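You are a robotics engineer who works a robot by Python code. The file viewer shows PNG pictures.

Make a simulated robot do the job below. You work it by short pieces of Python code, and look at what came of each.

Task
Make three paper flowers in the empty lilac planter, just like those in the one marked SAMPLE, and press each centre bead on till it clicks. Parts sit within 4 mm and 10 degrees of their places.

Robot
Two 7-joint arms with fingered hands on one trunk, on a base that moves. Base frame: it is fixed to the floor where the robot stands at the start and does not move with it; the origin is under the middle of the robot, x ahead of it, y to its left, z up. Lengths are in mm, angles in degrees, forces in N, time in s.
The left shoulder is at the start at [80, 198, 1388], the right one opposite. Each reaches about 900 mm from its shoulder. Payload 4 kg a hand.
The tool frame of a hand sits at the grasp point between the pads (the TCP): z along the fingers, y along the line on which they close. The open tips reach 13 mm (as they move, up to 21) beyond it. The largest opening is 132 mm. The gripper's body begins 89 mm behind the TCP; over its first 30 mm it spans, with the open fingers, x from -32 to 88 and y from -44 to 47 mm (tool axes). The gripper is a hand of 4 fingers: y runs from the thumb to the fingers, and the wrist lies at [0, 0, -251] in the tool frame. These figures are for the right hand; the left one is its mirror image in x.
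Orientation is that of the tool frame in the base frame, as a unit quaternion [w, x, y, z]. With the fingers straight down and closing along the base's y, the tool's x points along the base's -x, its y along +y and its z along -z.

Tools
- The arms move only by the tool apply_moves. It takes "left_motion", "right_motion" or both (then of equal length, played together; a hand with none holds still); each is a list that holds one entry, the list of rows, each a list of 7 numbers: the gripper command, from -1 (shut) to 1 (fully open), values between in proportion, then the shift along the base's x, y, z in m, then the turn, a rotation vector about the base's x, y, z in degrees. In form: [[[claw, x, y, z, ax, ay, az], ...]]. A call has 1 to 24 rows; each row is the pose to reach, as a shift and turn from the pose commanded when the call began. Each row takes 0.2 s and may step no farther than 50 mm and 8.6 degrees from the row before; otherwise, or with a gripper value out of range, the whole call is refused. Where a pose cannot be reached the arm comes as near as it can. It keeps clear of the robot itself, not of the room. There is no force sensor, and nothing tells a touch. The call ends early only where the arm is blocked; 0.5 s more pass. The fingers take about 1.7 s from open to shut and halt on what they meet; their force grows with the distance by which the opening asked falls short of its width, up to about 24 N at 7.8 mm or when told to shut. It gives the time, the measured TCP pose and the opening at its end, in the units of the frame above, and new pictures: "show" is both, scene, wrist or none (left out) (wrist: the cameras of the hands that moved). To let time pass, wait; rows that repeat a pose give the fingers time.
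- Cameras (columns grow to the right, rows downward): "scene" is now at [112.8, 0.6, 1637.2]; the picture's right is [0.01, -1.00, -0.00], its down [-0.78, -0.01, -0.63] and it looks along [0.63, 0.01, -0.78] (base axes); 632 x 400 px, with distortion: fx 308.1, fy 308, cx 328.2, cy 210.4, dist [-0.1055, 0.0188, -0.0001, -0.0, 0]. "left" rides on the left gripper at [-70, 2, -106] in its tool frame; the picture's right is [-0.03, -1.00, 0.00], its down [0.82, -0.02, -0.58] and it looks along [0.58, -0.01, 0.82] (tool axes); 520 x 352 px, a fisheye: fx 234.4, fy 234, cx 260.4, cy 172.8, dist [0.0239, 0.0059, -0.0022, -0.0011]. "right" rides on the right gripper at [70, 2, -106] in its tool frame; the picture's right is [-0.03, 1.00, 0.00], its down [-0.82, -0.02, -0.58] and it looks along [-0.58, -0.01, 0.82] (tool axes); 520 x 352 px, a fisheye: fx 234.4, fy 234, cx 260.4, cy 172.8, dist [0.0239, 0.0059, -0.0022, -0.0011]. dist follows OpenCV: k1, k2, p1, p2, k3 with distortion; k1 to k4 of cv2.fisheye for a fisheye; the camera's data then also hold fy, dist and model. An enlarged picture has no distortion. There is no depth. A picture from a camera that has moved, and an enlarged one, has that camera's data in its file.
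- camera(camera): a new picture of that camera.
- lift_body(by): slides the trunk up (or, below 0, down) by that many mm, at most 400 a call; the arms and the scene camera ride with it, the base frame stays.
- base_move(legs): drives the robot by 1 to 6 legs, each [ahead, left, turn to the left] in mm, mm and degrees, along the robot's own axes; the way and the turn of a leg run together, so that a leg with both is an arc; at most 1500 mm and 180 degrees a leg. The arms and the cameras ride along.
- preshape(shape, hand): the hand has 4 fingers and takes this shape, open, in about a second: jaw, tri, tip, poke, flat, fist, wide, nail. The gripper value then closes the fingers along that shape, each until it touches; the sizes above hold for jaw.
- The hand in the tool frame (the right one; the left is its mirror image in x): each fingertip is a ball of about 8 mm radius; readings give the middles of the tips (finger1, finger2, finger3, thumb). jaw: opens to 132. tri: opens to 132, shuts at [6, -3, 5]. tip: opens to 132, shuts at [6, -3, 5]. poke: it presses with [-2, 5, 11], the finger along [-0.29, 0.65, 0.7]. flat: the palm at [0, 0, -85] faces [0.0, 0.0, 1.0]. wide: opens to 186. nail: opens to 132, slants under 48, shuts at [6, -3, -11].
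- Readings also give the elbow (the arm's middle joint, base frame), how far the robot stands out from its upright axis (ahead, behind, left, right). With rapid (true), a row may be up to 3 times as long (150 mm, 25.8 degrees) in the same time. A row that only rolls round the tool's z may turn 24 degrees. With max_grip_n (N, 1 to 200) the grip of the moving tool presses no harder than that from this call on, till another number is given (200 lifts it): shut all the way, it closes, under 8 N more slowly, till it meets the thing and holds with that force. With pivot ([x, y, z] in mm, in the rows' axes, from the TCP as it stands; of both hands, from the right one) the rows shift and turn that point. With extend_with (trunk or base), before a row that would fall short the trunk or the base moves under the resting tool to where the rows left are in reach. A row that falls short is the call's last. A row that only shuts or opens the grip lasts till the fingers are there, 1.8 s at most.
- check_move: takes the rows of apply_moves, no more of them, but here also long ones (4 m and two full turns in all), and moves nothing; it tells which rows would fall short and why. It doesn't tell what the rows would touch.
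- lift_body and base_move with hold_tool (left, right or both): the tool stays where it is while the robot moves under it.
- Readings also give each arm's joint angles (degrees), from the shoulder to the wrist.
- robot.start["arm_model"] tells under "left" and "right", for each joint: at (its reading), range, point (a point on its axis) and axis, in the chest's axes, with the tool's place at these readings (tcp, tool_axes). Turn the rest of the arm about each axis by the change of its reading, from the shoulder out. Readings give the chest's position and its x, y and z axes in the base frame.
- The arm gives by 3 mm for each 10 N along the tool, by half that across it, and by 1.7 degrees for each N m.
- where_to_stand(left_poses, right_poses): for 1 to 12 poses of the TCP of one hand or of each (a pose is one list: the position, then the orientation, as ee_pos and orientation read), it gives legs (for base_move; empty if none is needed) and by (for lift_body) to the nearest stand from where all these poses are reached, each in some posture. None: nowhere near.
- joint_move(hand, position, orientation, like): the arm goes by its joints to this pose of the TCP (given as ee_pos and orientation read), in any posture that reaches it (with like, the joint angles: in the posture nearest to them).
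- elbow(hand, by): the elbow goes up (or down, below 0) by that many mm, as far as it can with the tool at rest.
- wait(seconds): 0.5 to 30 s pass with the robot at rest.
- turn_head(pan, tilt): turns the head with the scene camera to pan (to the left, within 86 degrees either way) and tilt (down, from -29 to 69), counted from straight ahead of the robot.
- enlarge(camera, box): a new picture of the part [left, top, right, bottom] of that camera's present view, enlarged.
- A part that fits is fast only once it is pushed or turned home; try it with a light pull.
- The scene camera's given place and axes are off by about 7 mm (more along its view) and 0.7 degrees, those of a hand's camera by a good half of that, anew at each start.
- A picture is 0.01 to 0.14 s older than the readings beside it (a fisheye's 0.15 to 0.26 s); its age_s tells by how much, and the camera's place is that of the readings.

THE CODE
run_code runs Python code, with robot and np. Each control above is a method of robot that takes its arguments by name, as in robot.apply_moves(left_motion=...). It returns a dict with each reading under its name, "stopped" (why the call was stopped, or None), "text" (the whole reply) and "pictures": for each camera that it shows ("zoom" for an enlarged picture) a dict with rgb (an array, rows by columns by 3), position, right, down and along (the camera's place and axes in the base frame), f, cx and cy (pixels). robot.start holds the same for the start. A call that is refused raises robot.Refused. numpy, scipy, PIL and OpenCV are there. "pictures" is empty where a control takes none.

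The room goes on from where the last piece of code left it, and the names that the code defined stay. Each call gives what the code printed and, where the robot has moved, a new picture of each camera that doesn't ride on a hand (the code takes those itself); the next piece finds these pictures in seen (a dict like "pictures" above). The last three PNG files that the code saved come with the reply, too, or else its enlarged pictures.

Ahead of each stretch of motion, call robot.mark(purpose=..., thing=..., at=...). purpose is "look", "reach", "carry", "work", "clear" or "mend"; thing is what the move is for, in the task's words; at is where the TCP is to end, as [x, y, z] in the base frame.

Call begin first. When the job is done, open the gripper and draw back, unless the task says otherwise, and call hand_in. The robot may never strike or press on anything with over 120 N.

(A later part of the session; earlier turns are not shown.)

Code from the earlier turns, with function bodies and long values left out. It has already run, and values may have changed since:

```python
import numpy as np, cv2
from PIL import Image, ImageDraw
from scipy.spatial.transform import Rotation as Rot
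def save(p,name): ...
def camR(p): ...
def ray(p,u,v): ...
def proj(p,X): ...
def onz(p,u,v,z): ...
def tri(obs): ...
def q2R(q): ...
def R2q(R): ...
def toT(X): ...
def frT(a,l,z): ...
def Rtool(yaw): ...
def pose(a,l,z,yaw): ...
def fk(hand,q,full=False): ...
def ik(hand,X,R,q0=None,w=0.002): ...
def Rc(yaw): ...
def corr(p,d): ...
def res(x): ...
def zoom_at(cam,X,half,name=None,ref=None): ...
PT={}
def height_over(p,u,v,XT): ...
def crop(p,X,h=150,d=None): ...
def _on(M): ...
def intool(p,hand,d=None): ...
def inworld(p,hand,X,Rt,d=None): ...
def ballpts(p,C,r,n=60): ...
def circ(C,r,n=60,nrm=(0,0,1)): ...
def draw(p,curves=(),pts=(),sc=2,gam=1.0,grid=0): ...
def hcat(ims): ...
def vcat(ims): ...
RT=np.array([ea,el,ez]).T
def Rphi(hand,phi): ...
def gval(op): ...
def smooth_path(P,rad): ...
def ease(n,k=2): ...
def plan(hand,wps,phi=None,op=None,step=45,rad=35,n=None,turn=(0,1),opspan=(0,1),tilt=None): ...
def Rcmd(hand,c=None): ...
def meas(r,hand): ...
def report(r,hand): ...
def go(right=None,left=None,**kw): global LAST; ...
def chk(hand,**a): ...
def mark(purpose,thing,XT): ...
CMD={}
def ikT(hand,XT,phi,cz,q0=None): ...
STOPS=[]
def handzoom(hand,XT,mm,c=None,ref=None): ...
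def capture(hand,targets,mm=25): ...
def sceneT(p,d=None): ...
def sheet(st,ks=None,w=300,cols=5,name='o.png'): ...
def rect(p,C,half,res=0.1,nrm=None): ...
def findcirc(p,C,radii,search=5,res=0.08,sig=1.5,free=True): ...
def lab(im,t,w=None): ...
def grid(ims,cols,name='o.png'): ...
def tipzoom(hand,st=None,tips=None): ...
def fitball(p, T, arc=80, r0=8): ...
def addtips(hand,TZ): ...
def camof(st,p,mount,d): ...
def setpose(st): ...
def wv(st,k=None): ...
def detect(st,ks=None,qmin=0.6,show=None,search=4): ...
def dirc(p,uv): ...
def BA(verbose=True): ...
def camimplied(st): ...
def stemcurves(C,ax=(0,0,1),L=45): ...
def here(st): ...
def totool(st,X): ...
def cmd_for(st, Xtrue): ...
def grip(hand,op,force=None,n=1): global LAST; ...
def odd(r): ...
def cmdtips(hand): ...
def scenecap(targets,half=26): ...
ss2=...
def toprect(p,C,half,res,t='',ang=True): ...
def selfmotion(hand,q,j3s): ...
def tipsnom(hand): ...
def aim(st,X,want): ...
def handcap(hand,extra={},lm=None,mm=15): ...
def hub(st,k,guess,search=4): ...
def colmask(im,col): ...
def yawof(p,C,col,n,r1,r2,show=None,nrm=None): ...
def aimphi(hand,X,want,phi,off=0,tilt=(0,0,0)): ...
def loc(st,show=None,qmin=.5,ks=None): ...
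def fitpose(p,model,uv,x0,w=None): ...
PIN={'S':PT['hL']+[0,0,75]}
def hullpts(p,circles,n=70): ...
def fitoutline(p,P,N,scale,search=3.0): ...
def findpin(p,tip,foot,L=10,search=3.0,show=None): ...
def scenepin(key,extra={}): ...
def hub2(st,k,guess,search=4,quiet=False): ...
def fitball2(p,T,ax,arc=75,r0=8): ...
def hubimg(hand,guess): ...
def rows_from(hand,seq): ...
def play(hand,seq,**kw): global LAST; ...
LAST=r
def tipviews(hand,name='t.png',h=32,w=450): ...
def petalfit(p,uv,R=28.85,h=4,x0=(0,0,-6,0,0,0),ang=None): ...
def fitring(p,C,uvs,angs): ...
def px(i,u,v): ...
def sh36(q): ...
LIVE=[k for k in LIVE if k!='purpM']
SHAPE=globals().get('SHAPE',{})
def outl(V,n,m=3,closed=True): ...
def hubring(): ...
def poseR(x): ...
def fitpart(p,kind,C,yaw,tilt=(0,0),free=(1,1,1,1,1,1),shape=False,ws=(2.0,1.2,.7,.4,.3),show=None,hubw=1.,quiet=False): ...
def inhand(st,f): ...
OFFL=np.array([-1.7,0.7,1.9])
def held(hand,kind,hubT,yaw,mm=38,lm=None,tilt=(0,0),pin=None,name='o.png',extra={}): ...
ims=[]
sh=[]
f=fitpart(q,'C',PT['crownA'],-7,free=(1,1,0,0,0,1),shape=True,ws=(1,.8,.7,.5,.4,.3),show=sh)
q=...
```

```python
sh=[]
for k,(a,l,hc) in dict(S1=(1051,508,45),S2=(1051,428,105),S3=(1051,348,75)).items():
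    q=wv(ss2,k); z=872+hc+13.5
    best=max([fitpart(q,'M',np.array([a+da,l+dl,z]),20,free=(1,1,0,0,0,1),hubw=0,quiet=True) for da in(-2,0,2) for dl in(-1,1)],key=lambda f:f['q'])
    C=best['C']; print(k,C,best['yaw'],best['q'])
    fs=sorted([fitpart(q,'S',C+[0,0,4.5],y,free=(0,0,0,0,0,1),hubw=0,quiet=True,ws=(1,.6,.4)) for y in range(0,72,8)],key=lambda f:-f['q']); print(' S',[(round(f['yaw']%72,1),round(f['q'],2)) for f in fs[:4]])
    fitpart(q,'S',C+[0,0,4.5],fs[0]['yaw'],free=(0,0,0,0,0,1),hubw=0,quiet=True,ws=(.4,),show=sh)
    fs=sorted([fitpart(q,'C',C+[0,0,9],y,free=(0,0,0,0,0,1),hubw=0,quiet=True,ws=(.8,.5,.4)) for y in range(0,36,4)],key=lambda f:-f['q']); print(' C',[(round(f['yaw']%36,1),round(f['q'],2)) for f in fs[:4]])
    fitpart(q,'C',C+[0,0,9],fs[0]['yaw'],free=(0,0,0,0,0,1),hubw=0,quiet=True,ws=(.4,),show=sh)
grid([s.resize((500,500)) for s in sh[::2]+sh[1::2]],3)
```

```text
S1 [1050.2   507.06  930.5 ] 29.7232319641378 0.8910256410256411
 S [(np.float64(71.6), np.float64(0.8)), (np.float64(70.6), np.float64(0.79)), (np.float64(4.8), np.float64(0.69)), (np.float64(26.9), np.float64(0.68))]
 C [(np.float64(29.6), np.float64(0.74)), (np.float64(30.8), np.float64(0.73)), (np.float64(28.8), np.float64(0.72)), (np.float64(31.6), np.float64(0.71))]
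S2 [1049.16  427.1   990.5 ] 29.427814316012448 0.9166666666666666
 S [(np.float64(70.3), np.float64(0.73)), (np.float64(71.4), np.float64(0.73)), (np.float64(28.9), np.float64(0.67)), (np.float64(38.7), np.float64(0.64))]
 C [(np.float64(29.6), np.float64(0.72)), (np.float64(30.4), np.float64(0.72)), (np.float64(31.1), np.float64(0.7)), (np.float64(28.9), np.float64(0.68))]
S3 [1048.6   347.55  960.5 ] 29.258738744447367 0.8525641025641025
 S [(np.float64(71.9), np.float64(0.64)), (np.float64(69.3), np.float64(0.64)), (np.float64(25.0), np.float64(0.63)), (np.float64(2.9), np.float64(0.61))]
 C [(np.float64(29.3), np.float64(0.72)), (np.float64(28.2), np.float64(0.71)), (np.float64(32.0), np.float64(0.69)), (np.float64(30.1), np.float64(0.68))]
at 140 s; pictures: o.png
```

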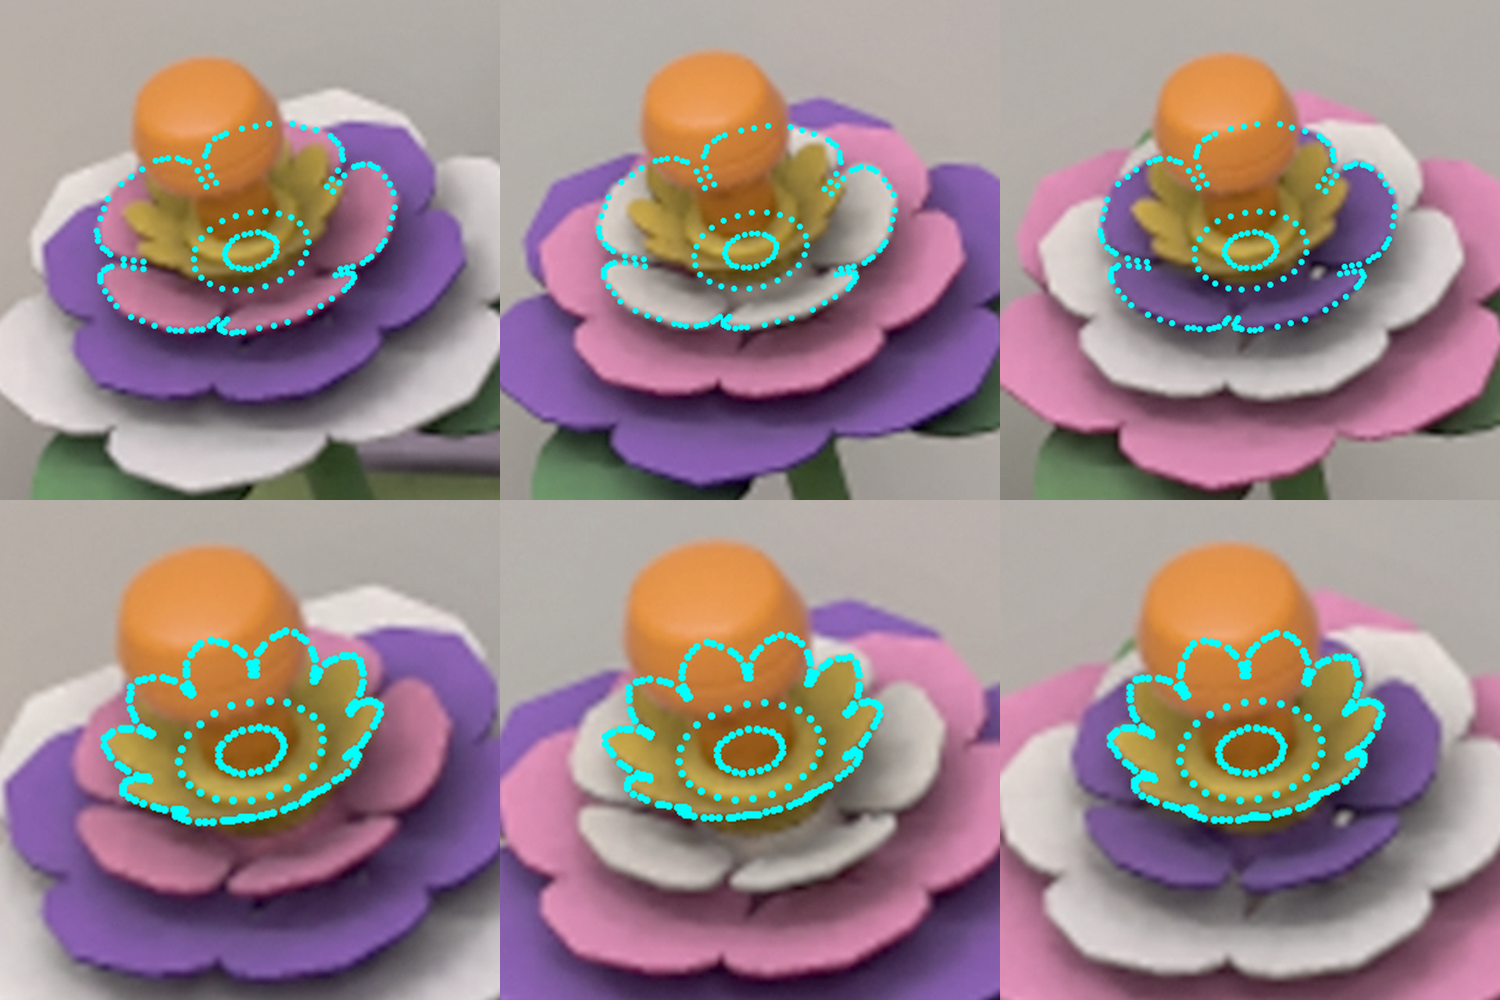

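```python
q=wv(ss2,'S1')
SHAPE['L']=(6,(np.array(SHAPE['M'][1])*[1.315,1.315,1]).tolist())
fl=fitpart(wv(STOPS[51],'wl'),'L',PT['whiteL'],21,free=(1,1,0,0,0,1),shape=True,ws=(1.2,1,.7,.5,.4,.3)); SHAPE['L']=(6,fl['V'])
fitpart(q,'L',np.array([1050.2,507.06,926]),-3,free=(0,0,0,0,0,1),hubw=0)
X=CMD['left']['X']+[0.7,1.0,-2.4]
mark('work','purple medium petal',X)
r=play('left',[(X,109.6,40),(X,109.6,40),(X,109.6,14)],max_grip_n=3)
st,f=held('left','M',np.array([0,0,-1.2]),19.6,pin=PIN['S']); print(here(st)[0])
```

```text
L hub [734.57 150.41 831.8 ] tilt [0. 0.] yaw 21.0 q 0.99
[[29.1, -0.0, 3.68], [26.05, 7.74, 3.46], [23.04, 10.41, 3.07], [19.3, 11.25, 2.34]]
L hub [1050.2   507.06  926.  ] tilt [0. 0.] yaw 59.7 q 0.88
left t 141.7 cmd [722.42  79.57 932.36] phi 109.6 read-cmd [-0.76  2.16  1.04] fk-cmd [-2.39  1.75  1.93] rot [ 0.21  0.15 -0.06] gap 20.3 chest z 1346.1 stopped None
   q [-32.7, 7.8, 46.4, 56.8, 122.5, 144.6, -6.2] tips [[-18.3, 17.4, -12.0], [18.0, 16.9, -11.6], [18.0, -16.9, -10.3], [-17.8, -18.1, -11.7]]
loc left ['hR', 'crownA', 'pinkS', 'whiteS', 'crownC'] dropped [] d [-0.84 -1.26  1.08 -0.04  0.09  0.07] maxres 0.05 true-cmd [-1.59  0.91  2.12]
M hub [720.9   80.65 935.28] tilt [-0.3  0.9] yaw 18.8 q 0.69
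  in tool [-0.14 -0.12 -0.8 ] tilt 0.9 [-0.   -0.01 -1.  ]
  pin - hub bottom [-0.73 -0.63 20.72]
[720.83  80.48 934.48]
at 142 s; pictures: scene, o.png
```

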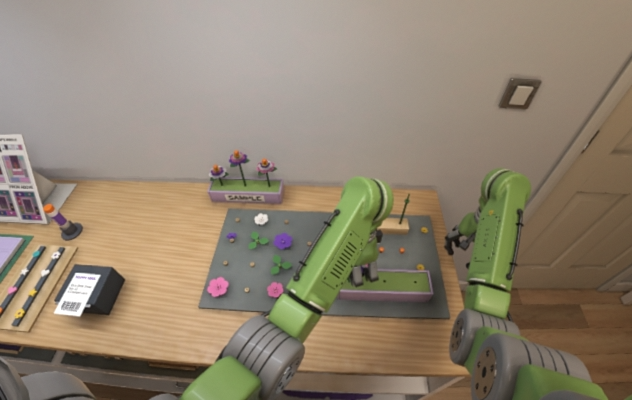

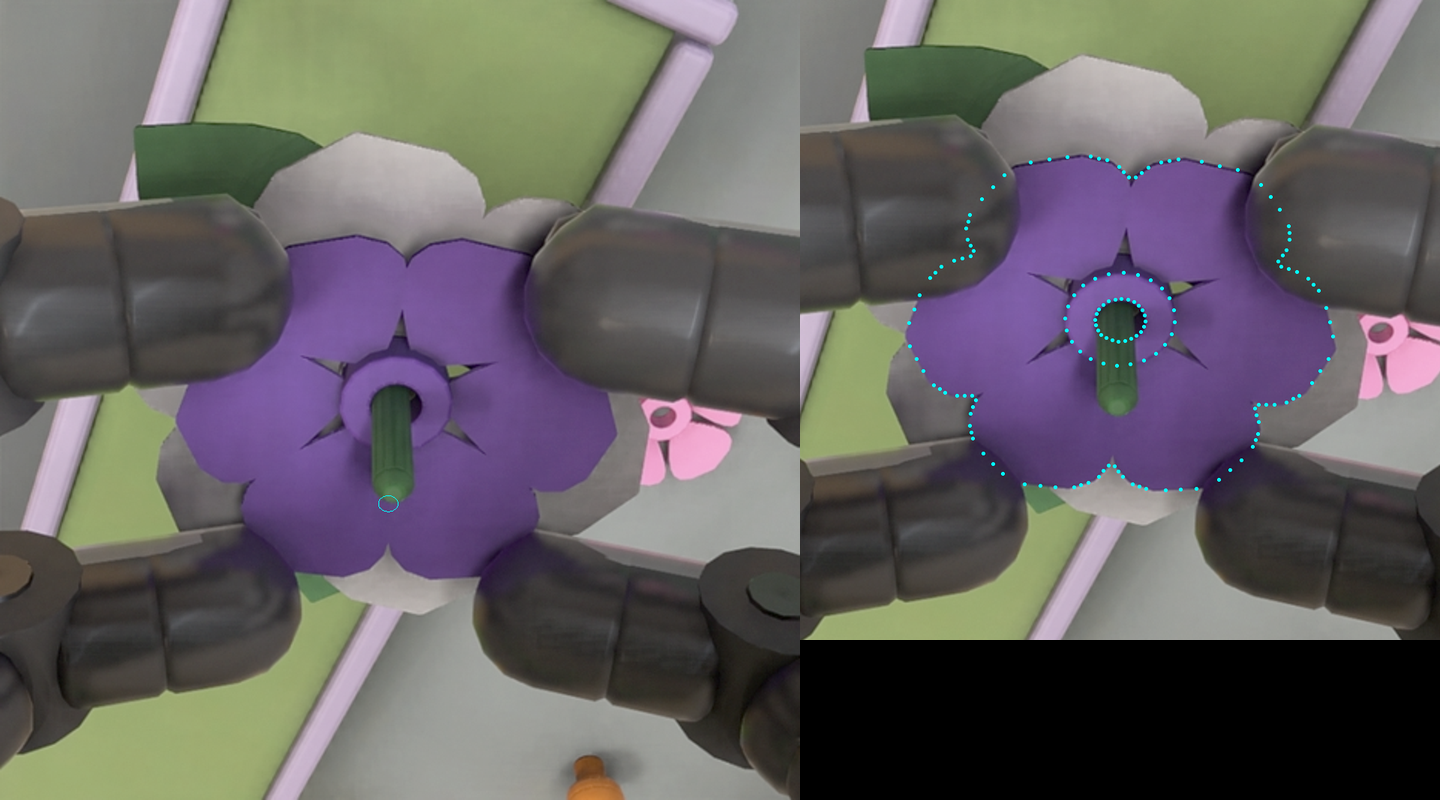

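```python
X=CMD['left']['X']+[-0.4,-0.3,3.2]
r=play('left',[(X-[0,0,1],109.6,14),(X,115,14),(X,120.3,14),(X,120.3,14),(X,120.3,14)])
st,f=held('left','M',np.array([0,0,-0.5]),29,pin=PIN['S']); print(here(st)[0])
```

```text
left t 142.8 cmd [722.02  79.27 935.56] phi 120.3 read-cmd [-1.35  1.23 -0.26] fk-cmd [-2.19  1.31  1.65] rot [-0.06  0.15 -0.1 ] gap 20.6 chest z 1346.1 stopped None
   q [-32.7, 8.3, 45.0, 58.7, 121.4, 146.2, 3.1] tips [[-18.3, 17.4, -12.0], [18.4, 17.4, -11.0], [18.0, -16.9, -10.3], [-17.8, -18.1, -11.7]]
loc left ['hM', 'purpL', 'crownA', 'crownC'] dropped [] d [ 0.17 -0.73  1.59 -0.16 -0.11 -0.39] maxres 0.07 true-cmd [-1.18  0.51  1.33]
M hub [720.86  79.93 937.9 ] tilt [0.6 0.3] yaw 29.5 q 0.79
  in tool [-0.12 -0.09 -1.01] tilt 0.8 [ 0.01  0.   -1.  ]
  pin - hub bottom [-0.74  0.03 18.1 ]
[720.84  79.78 936.89]
at 143 s; pictures: scene, o.png
```

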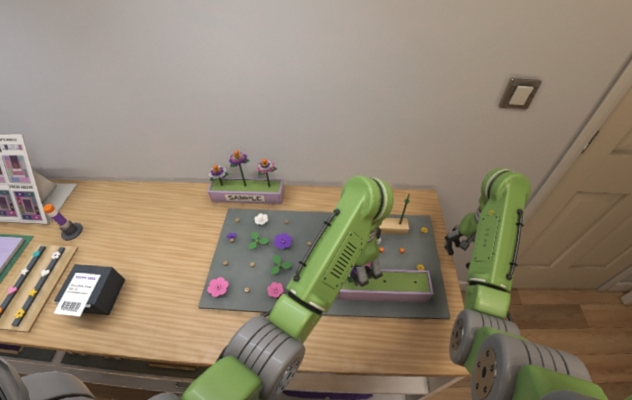

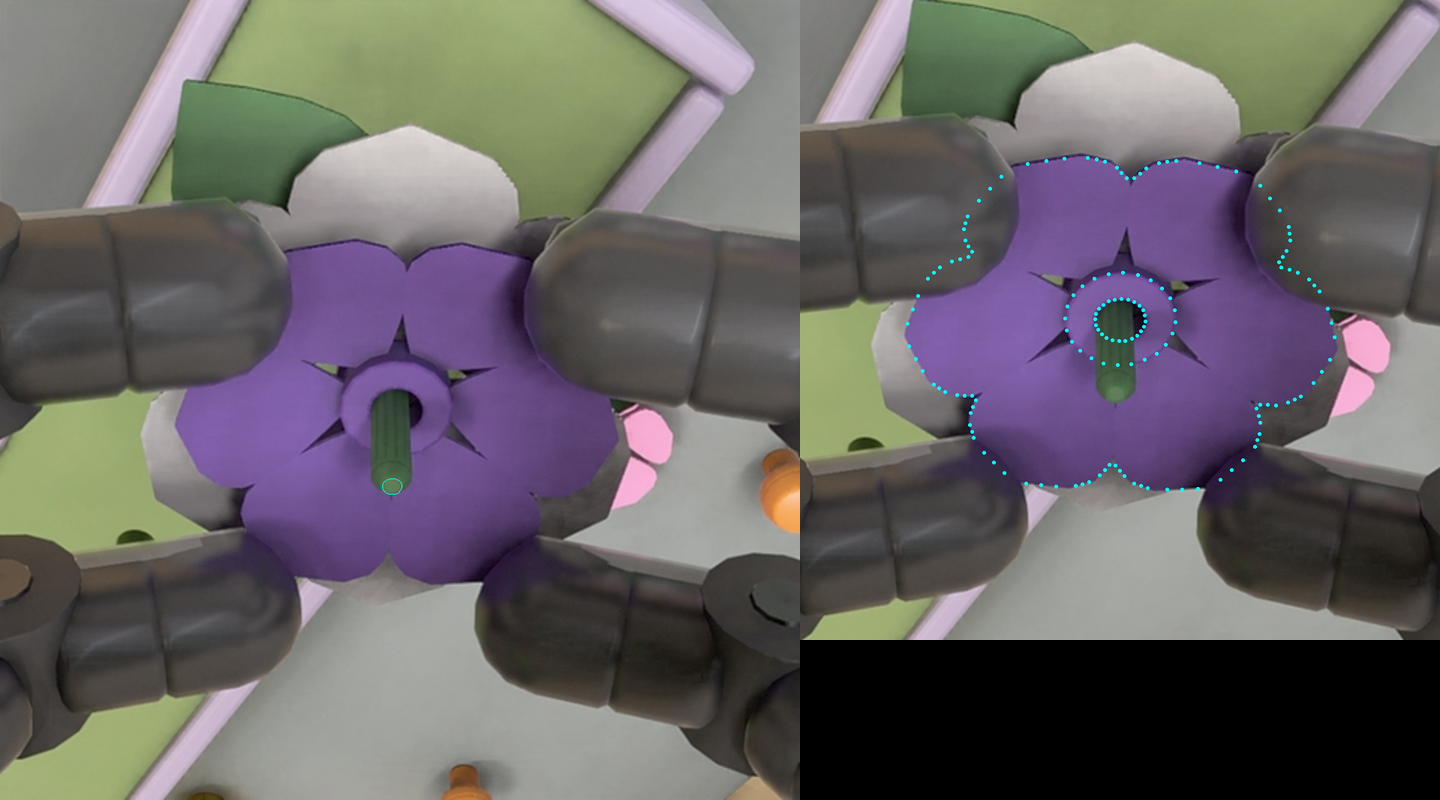

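```python
mark('clear','purple medium petal',CMD['left']['X'])
r=grip('left',38,8,2)
st=handcap('left',{'big':(0,0,0,45),'pin':(0,0,-14,13)},lm=LIVE); p=wv(st,'big'); sh=[]
f=fitpart(p,'M',PIN['S']-[0,0,16.2],29,show=sh)
fitpart(p,'L',PIN['S']-[0,0,20.7],58,free=(0,0,0,0,0,1),hubw=0,ws=(1.5,.7,.4),show=sh)
findpin(wv(st,'pin'),PIN['S'],PIN['S']-[0,0,30],show=sh)
hcat(sh).save('a.png')
ZL=robot.enlarge(camera='left',box=[40,90,270,320])['pictures']['zoom']; ZR=robot.enlarge(camera='left',box=[260,90,490,320])['pictures']['zoom']
ZL=intool(ZL,'left'); ZR=intool(ZR,'left'); print(ZL['rgb'].shape)
hcat([draw(ZL,sc=2,gam=.5).resize((960,960)),draw(ZR,sc=2,gam=.5).resize((960,960))]).save('o.png')
```

```text
left t 144.4 cmd [722.02  79.27 935.56] phi 120.3 read-cmd [-1.38  1.33 -0.26] fk-cmd [-2.21  1.41  1.66] rot [ 0.04  0.11 -0.19] gap 37.6 chest z 1346.1 stopped None
   q [-32.7, 8.3, 45.0, 58.7, 121.4, 146.2, 3.1] tips [[-17.5, 26.0, -12.0], [18.3, 27.5, -10.6], [18.6, -27.0, -11.0], [-17.9, -26.6, -11.6]]
loc left ['hR', 'purpL', 'crownA', 'crownC'] dropped [] d [ 0.01 -0.94  1.69 -0.14  0.03 -0.05] maxres 0.11 true-cmd [-1.37  0.39  1.43]
M hub [719.84  79.54 935.58] tilt [-0.   0.1] yaw 29.9 q 0.92
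L hub [720.1  80.  931. ] tilt [0. 0.] yaw 58.2 q 0.36
pin [719.92  79.99 951.7 ] q 1.0 dr -0.01
(520, 520, 3)
at 144 s; pictures: scene, a.png, o.png
```

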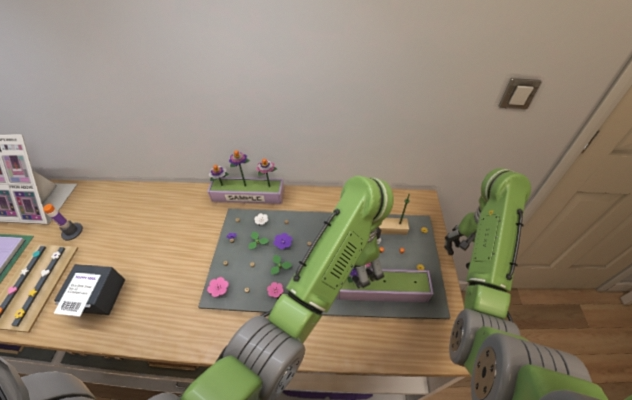

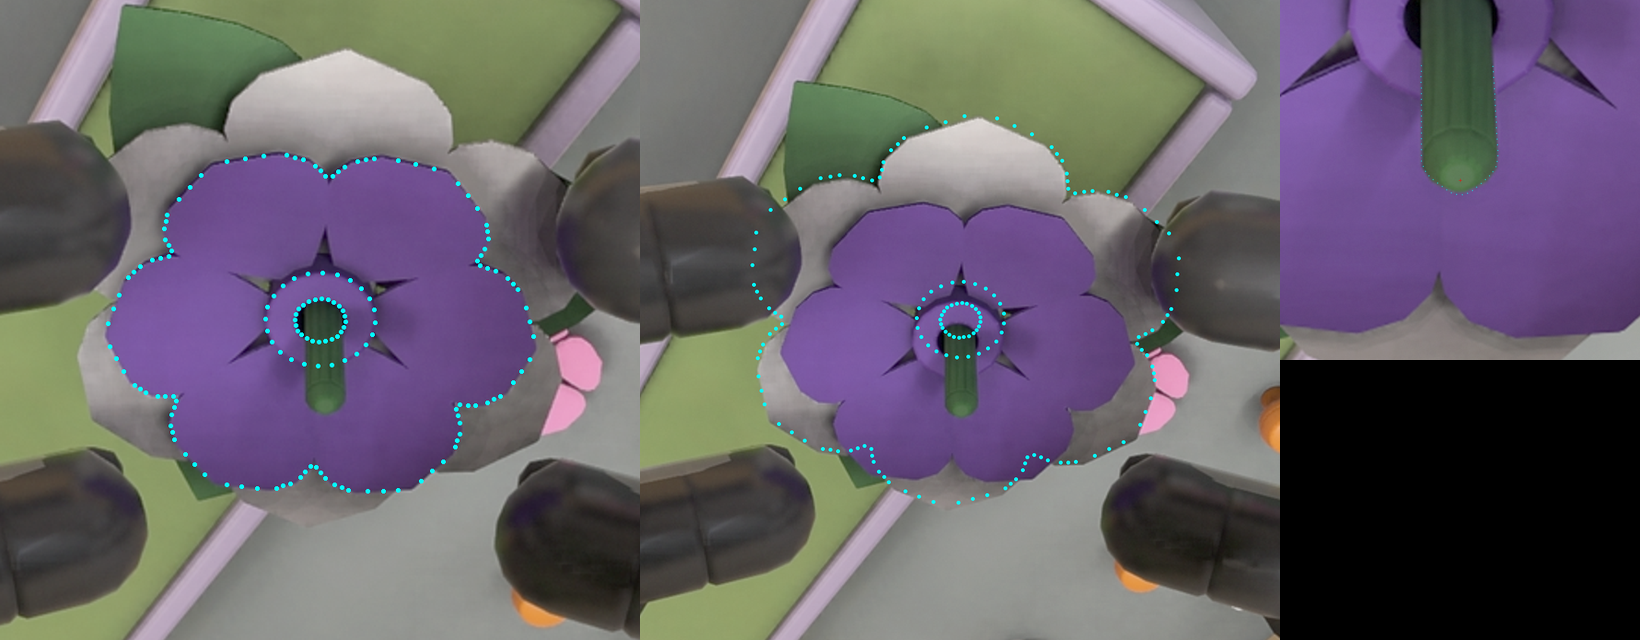

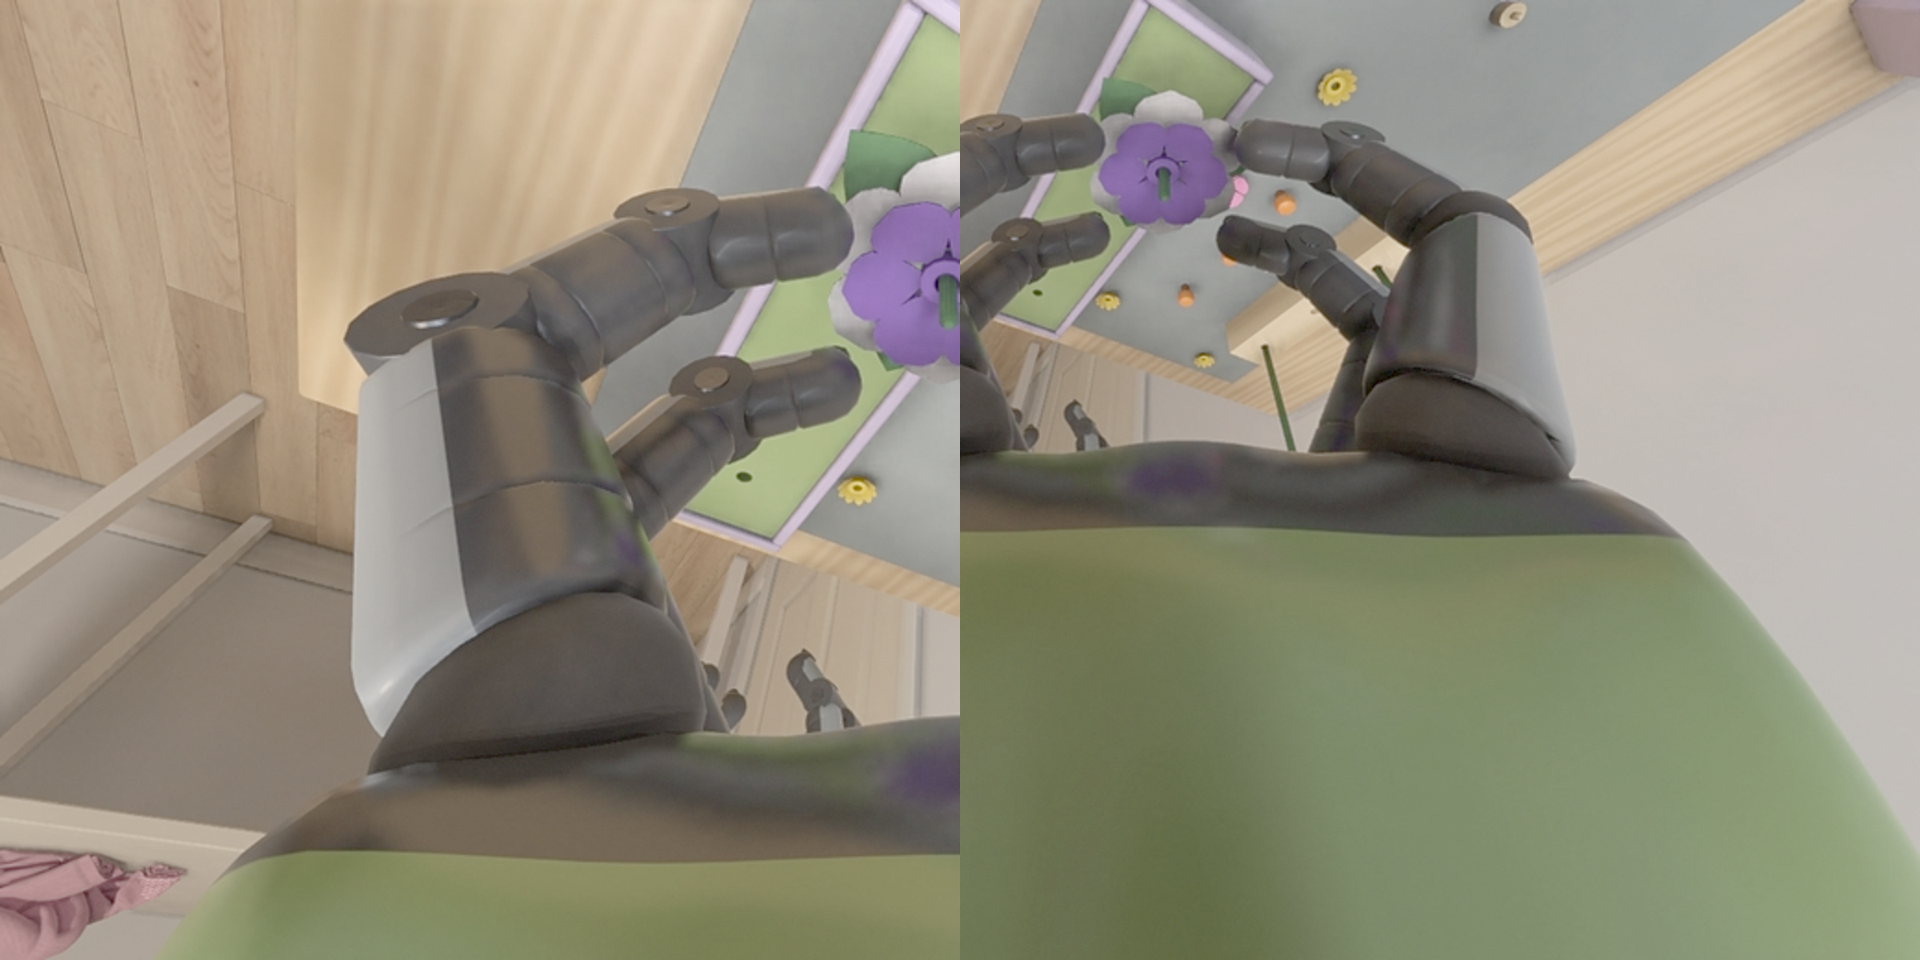

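```python
k=520/960
D=tri([(ZL,668*k,206*k),(sh36(ZL),711*k,378*k)]); print('DIP cap',D)
def onx(p,u,v,x):
    o,d=ray(p,u,v); return o+d*(x-o[0])/d[0]
for nm,uv,x in [('DIP disc L',(614,212),-26.8),('DIP disc R',(719,204),-26.8),('PIP cap',(440,307),-29.5),('PIP cap',(440,307),-31),('PIP disc L',(346,340),-29.5),('PIP disc R',(530,290),-29.5)]:
    print(nm,onx(ZL,uv[0]*k,uv[1]*k,x))
ims=[]
for i in (-1,56,60):
    s=STOPS[i]; q=wv(s,'big')
    ims.append(Image.fromarray(rect(q,np.array([735,80,883.]),45,0.15)))
q=wv(st,robot.enlarge(camera='left',box=[190,90,350,250])['pictures']['zoom'])
ims.append(Image.fromarray(rect(q,np.array([735,-60,883.]),45,0.15)))
for im in ims:
    Dd=ImageDraw.Draw(im); n=im.size[0]//2
    for a in (748,753,758): y=n-(a-735)/.15; Dd.line([0,y,30,y],fill='red'); Dd.line([im.size[0]-30,y,im.size[0],y],fill='red')
grid(ims,2)
```

```text
DIP cap (array([-26.  ,  46.39, -19.13]), [0.07, 0.07])
DIP disc L [-26.8   52.61 -23.51]
DIP disc R [-26.8   37.97 -19.58]
PIP cap [-29.5   56.62 -53.42]
PIP cap [-31.    54.45 -55.54]
PIP disc L [-29.5   61.53 -59.41]
PIP disc R [-29.5   49.27 -49.69]
at 144 s; pictures: o.png
```

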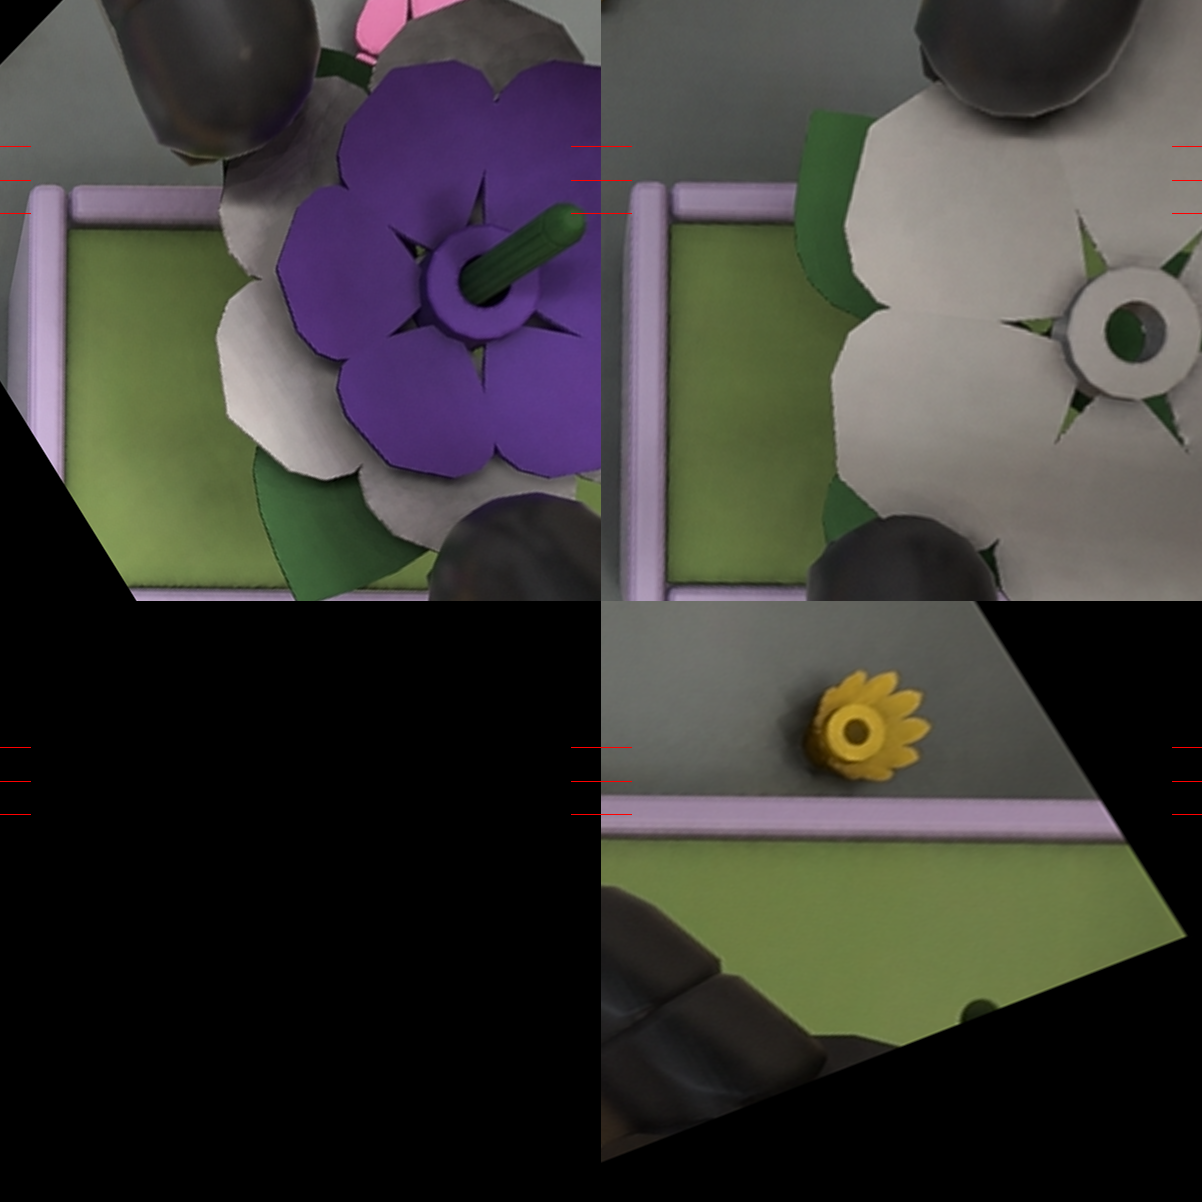

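```python
def beadblob(p,X,rad=14):
    u,v=proj(p,X); sc=np.linalg.norm(proj(p,X+p['right'])-[u,v]); h=rad*sc
    return p,u,v,h
ims=[]
for i,k in [(56,'big'),(57,'big'),(58,'big'),(62,'big'),(63,'big')]:
    pass
for i,s in enumerate(STOPS):
    if s['hand']=='scene': continue
    for k,z in s['z'].items():
        q=wv(s,k)
        for b in('b1','b2','b3'):
            X=PT[b]+[2,0,5]; d=X-q['position']
            if d@q['along']<50: continue
            u,v=proj(q,X); sc=np.linalg.norm(proj(q,X+q['right'])-[u,v]); H,W=q['rgb'].shape[:2]
            if 12*sc<u<W-12*sc and 12*sc<v<H-12*sc and sc>2.4:
                c=q['rgb'][int(v),int(u)].astype(int)
                if c[0]>c[2]+60: ims.append((sc,i,k,b))
print(sorted([(round(a,1),b,c,d) for a,b,c,d in ims])[::-1][:40])
```

```text
[(np.float64(9.4), 2, 'b1', 'b1'), (np.float64(9.2), 2, 'b2', 'b2'), (np.float64(8.2), 1, 'b1', 'b1'), (np.float64(7.4), 1, 'b2', 'b2'), (np.float64(6.7), 1, 'b3', 'b3'), (np.float64(5.8), 16, 'whiteS', 'b2'), (np.float64(5.2), 0, 'whiteS', 'b2'), (np.float64(5.2), 0, 'pinkS', 'b1'), (np.float64(5.2), 0, 'b3', 'b3'), (np.float64(5.2), 0, 'b2', 'b2'), (np.float64(5.2), 0, 'b1', 'b1'), (np.float64(2.6), 66, 'big', 'b1')]
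at 144 s; pictures: none, as the robot has not moved
```

```python
L=[(2,'b1','b1'),(1,'b1','b1'),(0,'b1','b1'),(2,'b2','b2'),(1,'b2','b2'),(0,'b2','b2'),(16,'whiteS','b2'),(1,'b3','b3'),(0,'b3','b3')]
ims=[]
for i,k,b in L:
    q=wv(STOPS[i],k); X=PT[b]+[2,0,3]; u,v=proj(q,X); sc=np.linalg.norm(proj(q,X+q['right'])-[u,v]); h=17*sc
    im=draw(q,[circ(np.r_[X[:2],827.5],3.3),circ(np.r_[X[:2],843],7)],sc=2).crop(((u-h)*2,(v-h)*2,(u+h)*2,(v+h)*2)); d=X-q['position']
    ims.append(lab(im,'%d %s %s el %.0f'%(i,b,STOPS[i]['hand'],np.degrees(np.arccos(-d[2]/np.linalg.norm(d)))),400))
grid(ims,3)
```

```text
at 144 s; pictures: o.png
```

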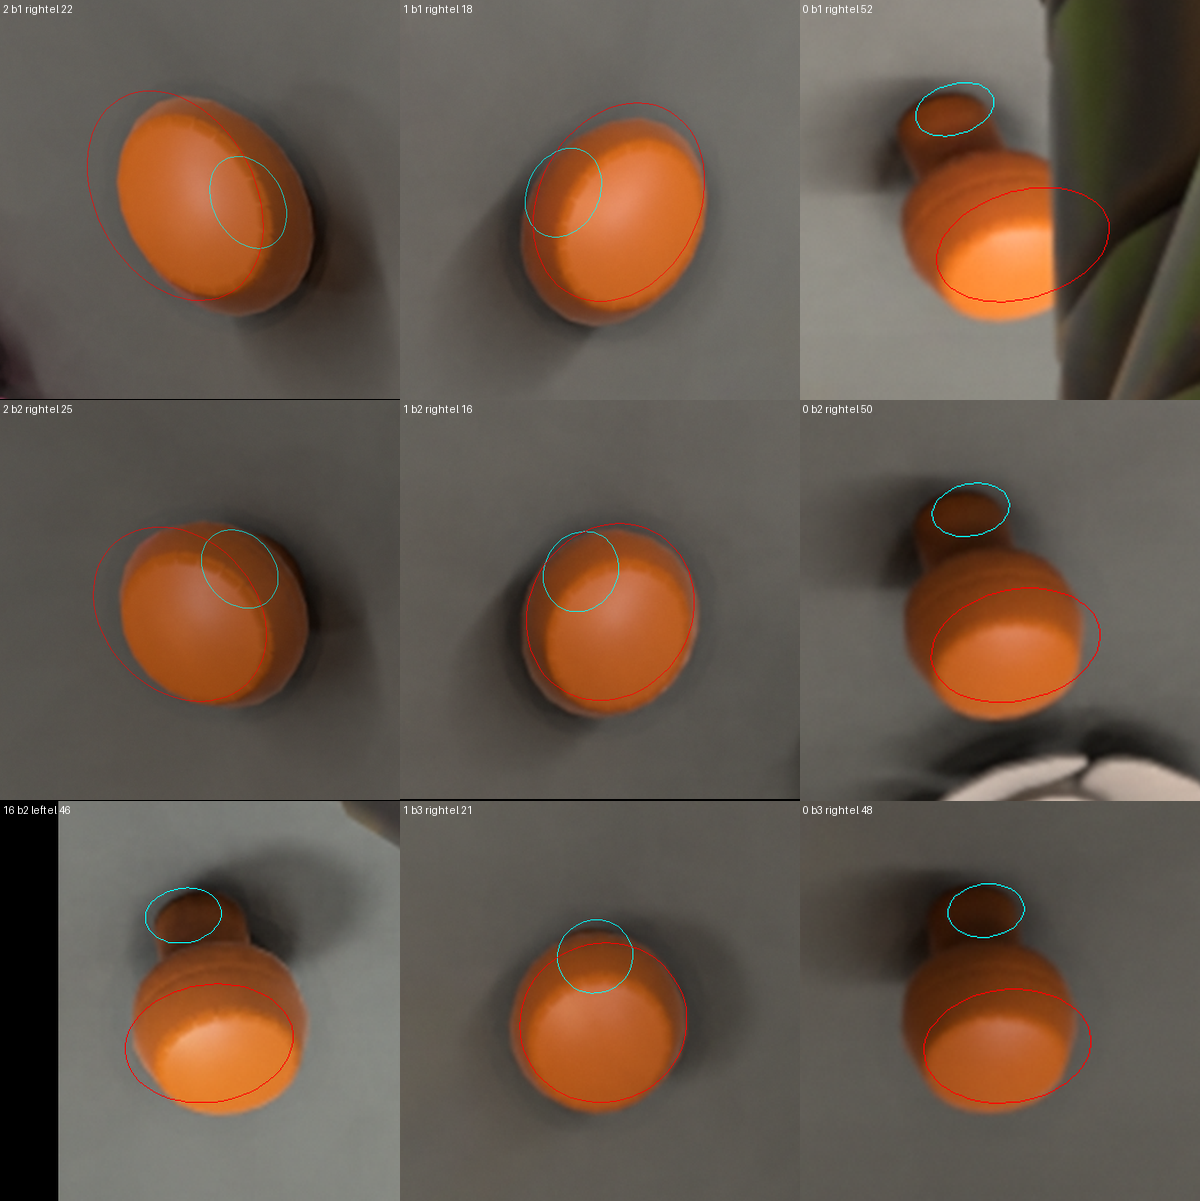

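```python
src='''
def handpts(hand,op):
    s=1 if hand=='right' else -1; out=[]
    ch=np.array([(op/2+8,-11,8.3),(op/2+27.4,-19.1,8.5),(op/4+50,-50,10.5),(38,-95,13)])
    for x in(-18,18):
        for sy in(-1,1):
            for i in range(3):
                for t in np.linspace(0,1,7):
                    y,z,r=ch[i]*(1-t)+ch[i+1]*t; out.append((x,sy*y,z,r))
    nf=len(out)
    for x in np.linspace(-32,88,13):
        for y in np.linspace(-47,47,11):
            if x>40 and abs(y)>28: continue
            for z in(-89,-104,-119): out.append((s*x,y,z,0))
    for x in np.linspace(-62,88,16):
        for y in np.linspace(-47,47,11):
            if abs(x)>42 and abs(y)>34: continue
            for z in(-125,-150,-180): out.append((s*x,y,z,0))
    return np.array(out,float),nf
def sbox(P,lo,hi):
    d=np.maximum(np.array(lo)-P,P-np.array(hi)); return np.linalg.norm(np.maximum(d,0),axis=1)+np.minimum(d.max(1),0)
def scyl(P,c,r,z0,z1):
    d=np.stack([np.hypot(P[:,0]-c[0],P[:,1]-c[1])-r,np.maximum(z0-P[:,2],P[:,2]-z1)],1); return np.linalg.norm(np.maximum(d,0),axis=1)+np.minimum(d.max(1),0)
def clear(hand,X,phi,op,tilt=(0,0,0),skip=(),ret=False):
    H,nf=handpts(hand,op); P=H[:,:3]@Rcmd(hand,dict(phi=phi,tilt=np.array(tilt,float))).T+np.array(X); o={}
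    Q=P.copy(); Q[:,0]-=0.0099*P[:,1]
    o['planter']=sbox(Q,(687,-120,820),(751.3,120,883))
    o['rack']=sbox(P,(903,-92,820),(943,78,858))
    o['sample']=sbox(P,(1010,305,820),(1090,550,1020))
    for k,cs in OBST.items():
        if k in skip: continue
        o[k]=np.min([scyl(P,c[:2],*c[2:]) for c in cs],axis=0)
    res=sorted([(round(float((v-H[:,3]).min()),1),k,'finger' if (v-H[:,3]).argmin()<nf else 'body') for k,v in o.items()])
    if ret: return res
    print(res[:4])
def pathclear(hand,skip=(),**pl):
    c=CMD[hand]; rows,e=plan(hand,**pl); worst={}; R0=Rcmd(hand); prev=np.r_[gval(c['op']),np.zeros(6)]
    for row in rows:
      for t in(.33,.67,1):
        w=prev+(np.array(row)-prev)*t
        X=c['X']+RT.T@w[1:4]*1000; R=Rot.from_rotvec(np.radians(RT.T@w[4:])).as_matrix()@R0
        tl=np.degrees(Rot.from_matrix(R@Rphi(hand,0).T).as_rotvec())
        for d,k,wh in clear(hand,X+[-1.3,0.5,1.5],0,(w[0]+1)*66,tl,skip,True):
            if d<worst.get(k,(1e9,))[0]: worst[k]=(d,wh,X.round().tolist())
      prev=np.array(row)
    print(len(rows),'rows;',sorted([(v[0],k,v[1],v[2]) for k,v in worst.items()])[:4])
def flower(c,zc,n):
    """collar top zc, n parts on"""
    cs=[(c[0],c[1],3.2,877,zc),(c[0],c[1],2,zc,zc+29.7)]
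    for i,(r,z0,z1) in enumerate([(36,-4,5),(29,4,13),(22,9,17.8),(15.6,13.5,21.5),(11.2,18,25.6),(7.5,22,40)][:n]): cs.append((c[0],c[1],r,zc+z0,zc+z1))
    return cs
'''
open('lib10.py','w').write(src); exec(src)
PT['b1']=np.array([837.7,53.3,827.5]);PT['b2']=np.array([838,-6,827.5]);PT['b3']=np.array([838,-66,827.5])
OBST={k:[(*PT[k][:2],7.4,827,845)] for k in('b1','b2','b3')}
for k,r in dict(pinkS=15.6,whiteS=15.6,crownA=11.2,crownB=11.2,crownC=11.2).items(): OBST[k]=[(*PT[k][:2],r,827,835.2)]
for k,r in dict(leafA=36,leafB=36,pinkL=29,purpL=29,pinkM=22,whiteM=22).items(): OBST[k]=[(*PT[k][:2],r,833,844)]
OBST['purpS']=[(870,444,17,827,845)]
for i,c in enumerate([(700.4,205.9),(778.3,205.2),(856.1,204.5),(701,361),(779,360),(780,439),(856,438),(934,282),(935,438)]): OBST['peg%d'%i]=[(*c,6.5,827,835.5),(*c,2,827,840.6)]
OBST['stemM']=[(923.6,53,6,858,932),(923.6,53,2,858,962)]; OBST['stemL']=[(922.2,-67,6,858,962),(922.2,-67,2,858,992)]
OBST['flS']=flower((720,80),922,3)
PT['pinkS']=np.array([799.6,38.45,831.8])
for tl in (0,5,8):
    X=aimphi('left',PT['pinkS'],(-18,0,-2),-0.6,tilt=(0,tl,0)); print(X); clear('left',X,-0.6,35,(0,tl,0),skip=['pinkS'])
tl=(0,5,0); X=aimphi('left',PT['pinkS'],(-18,0,-2),-0.6,tilt=tl,off=OFFL)+[3,0,48]
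pl=dict(wps=[CMD['left']['X']+[0,0,28],X+[8,0,85],X],phi=-0.6,op=35,tilt=tl,turn=(0.1,0.85),rad=30)
pathclear('left',skip=['pinkS'],**pl); print(chk('left',**pl)); print(ikT('left',X-[0,0,48],0,1346))
```

```text
[781.6   38.64 829.8 ]
[(-4.9, 'flS', 'finger'), (1.4, 'planter', 'finger'), (23.2, 'b2', 'finger'), (23.6, 'b1', 'finger')]
[781.5   38.64 831.38]
[(1.9, 'flS', 'body'), (4.5, 'planter', 'finger'), (21.7, 'b2', 'finger'), (22.8, 'b1', 'finger')]
[781.5   38.64 832.32]
[(5.2, 'planter', 'finger'), (6.7, 'flS', 'body'), (20.8, 'b2', 'finger'), (22.4, 'b1', 'finger')]
19 rows; [(1.7, 'flS', 'finger', [789.0, 38.0, 910.0]), (10.0, 'planter', 'finger', [786.0, 38.0, 877.0]), (40.9, 'stemM', 'body', [787.0, 38.0, 884.0]), (43.2, 'b1', 'finger', [786.0, 38.0, 877.0])]
every row is in reach
left fingertips at the last pose, as now bent (base frame): [[790.0, -163.0, 888.0], [756.0, -152.0, 891.0], [740.0, -204.0, 891.0], [774.0, -214.0, 888.0]]
(array([-33.,  36.,  18.,  31., 148., 103., -90.]), np.float64(0.0))
at 144 s; pictures: scene
```

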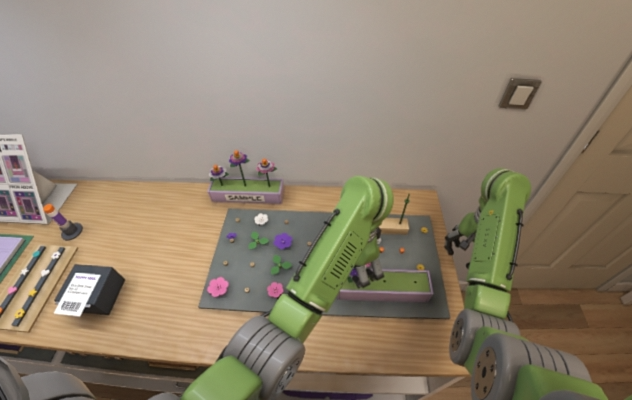

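```python
print([(j['range']) for j in robot.start['arm_model']['left']['joints']] if 'joints' in robot.start['arm_model']['left'] else robot.start['arm_model']['left'])
tl=(0,7,0); XG=aimphi('left',PT['pinkS'],(-18,0,-2),-0.6,tilt=tl,off=OFFL); X=XG+[5,0,30]
pl=dict(wps=[CMD['left']['X']+[0,0,28],X+[14,0,105],X+[8,0,30],X],phi=-0.6,op=35,tilt=tl,turn=(0.1,0.72),rad=30)
pathclear('left',skip=['pinkS'],**pl); print(chk('left',**pl))
print(chk('left',**{**pl,'wps':pl['wps']+[XG-[0,0,8]]}))
Rw=RT@Rcmd('left',dict(phi=-0.6,tilt=np.array(tl,float))); Cx=np.array(LAST['chest axes']).T
for dz in(0,-30,-60):
    print(ik('left',Cx.T@(frT(*XG)-np.array(LAST['chest position'])-[0,0,dz]),Cx.T@Rw,q0=[-33,36,18,31,148,103,-90]))
```

```text
{'at': [-29.79, -55.31, 81.72, 85.58, 121.12, 146.4, -119.09], 'range': [[-107.0, 107.0], [-66.0, 124.0], [-26.0, 95.0], [2.0, 147.0], [-164.0, 164.0], [-164.0, 164.0], [-172.0, 172.0]], 'point': [[78.7, 197.9, 100.2], [78.8, 197.9, 0.2], [-40.9, 266.4, -95.5], [52.0, 213.3, -229.8], [142.3, 161.6, -226.6], [309.2, 66.0, -148.7], [309.2, 66.0, -218.7]], 'axis': [[-0.0008, 0.0002, 1.0], [-0.4969, -0.8678, -0.0002], [-0.4969, -0.8678, -0.0002], [-0.4969, -0.8678, -0.0002], [-0.8044, 0.4606, -0.3752], [-0.4215, 0.7569, 0.4996], [-0.001, 0.0003, 1.0]], 'slides': [False, False, False, False, False, False, False], 'tcp': [309.4, 65.9, -400.1], 'tool_axes': [[-1.0, 0.0001, -0.0009], [0.0001, 1.0, -0.0003], [0.001, -0.0003, -1.0]]}
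23 rows; [(5.3, 'flS', 'finger', [722.0, 79.0, 937.0]), (10.4, 'planter', 'finger', [788.0, 38.0, 860.0]), (27.7, 'b1', 'finger', [788.0, 38.0, 860.0]), (30.1, 'stemM', 'body', [795.0, 38.0, 890.0])]
every row is in reach
left fingertips at the last pose, as now bent (base frame): [[792.0, -164.0, 870.0], [758.0, -153.0, 875.0], [743.0, -204.0, 875.0], [777.0, -215.0, 870.0]]
every row is in reach
left fingertips at the last pose, as now bent (base frame): [[787.0, -163.0, 832.0], [753.0, -151.0, 837.0], [738.0, -203.0, 837.0], [772.0, -213.0, 832.0]]
(array([-31.47,  48.94,   7.87,  22.23, 151.6 , 102.52, -92.64]), np.float64(0.00012453743570953427))
(array([-31.47,  43.  ,  17.58,  24.61, 147.45, 111.06, -96.39]), np.float64(2.2774185311251644e-05))
(array([-31.47,  39.68,  24.99,  25.15, 143.86, 117.84, -99.72]), np.float64(3.600855589330108e-05))
at 144 s; pictures: scene
```

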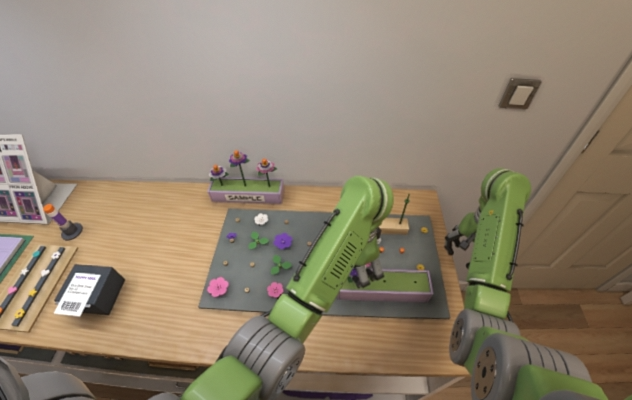

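```python
mark('reach','pink small petal',XG)
r=go(left=pl,max_grip_n=20)
st=handcap('left',{'big':(-14,0,28,40)},lm=LIVE); p=wv(st,'big'); sh=[]
f=fitpart(p,'S',PT['pinkS'],50.8,free=(1,1,1,0,0,1),show=sh); h=inhand(st,f)
hcat([draw(wv(st),sc=2)]+sh).save('o.png')
```

```text
left t 150.2 cmd [788.19  37.94 860.11] phi -0.6 read-cmd [-1.89  1.64  2.49] fk-cmd [-2.2   0.67  2.02] rot [ 0.16  0.2  -0.05] gap 34.5 chest z 1348.4 stopped None
   q [-31.2, 43.8, 19.4, 20.2, 148.6, 108.8, -95.7] tips [[-17.7, 25.2, -10.7], [17.4, 24.6, -10.7], [18.0, -24.7, -11.3], [-18.5, -25.6, -10.9]]
loc left ['hM', 'leafB', 'crownA', 'pinkS', 'crownC'] dropped [] d [ 2.01 -1.69 -0.69  0.06  0.06 -0.04] maxres 0.06 true-cmd [ 0.12 -0.05  1.8 ]
S hub [799.6   38.49 831.83] tilt [0. 0.] yaw 50.7 q 1.0
  in tool [-14.97   0.68  28.43] tilt 7.2 [ 0.13  0.   -0.99]
at 150 s; pictures: scene, o.png
```

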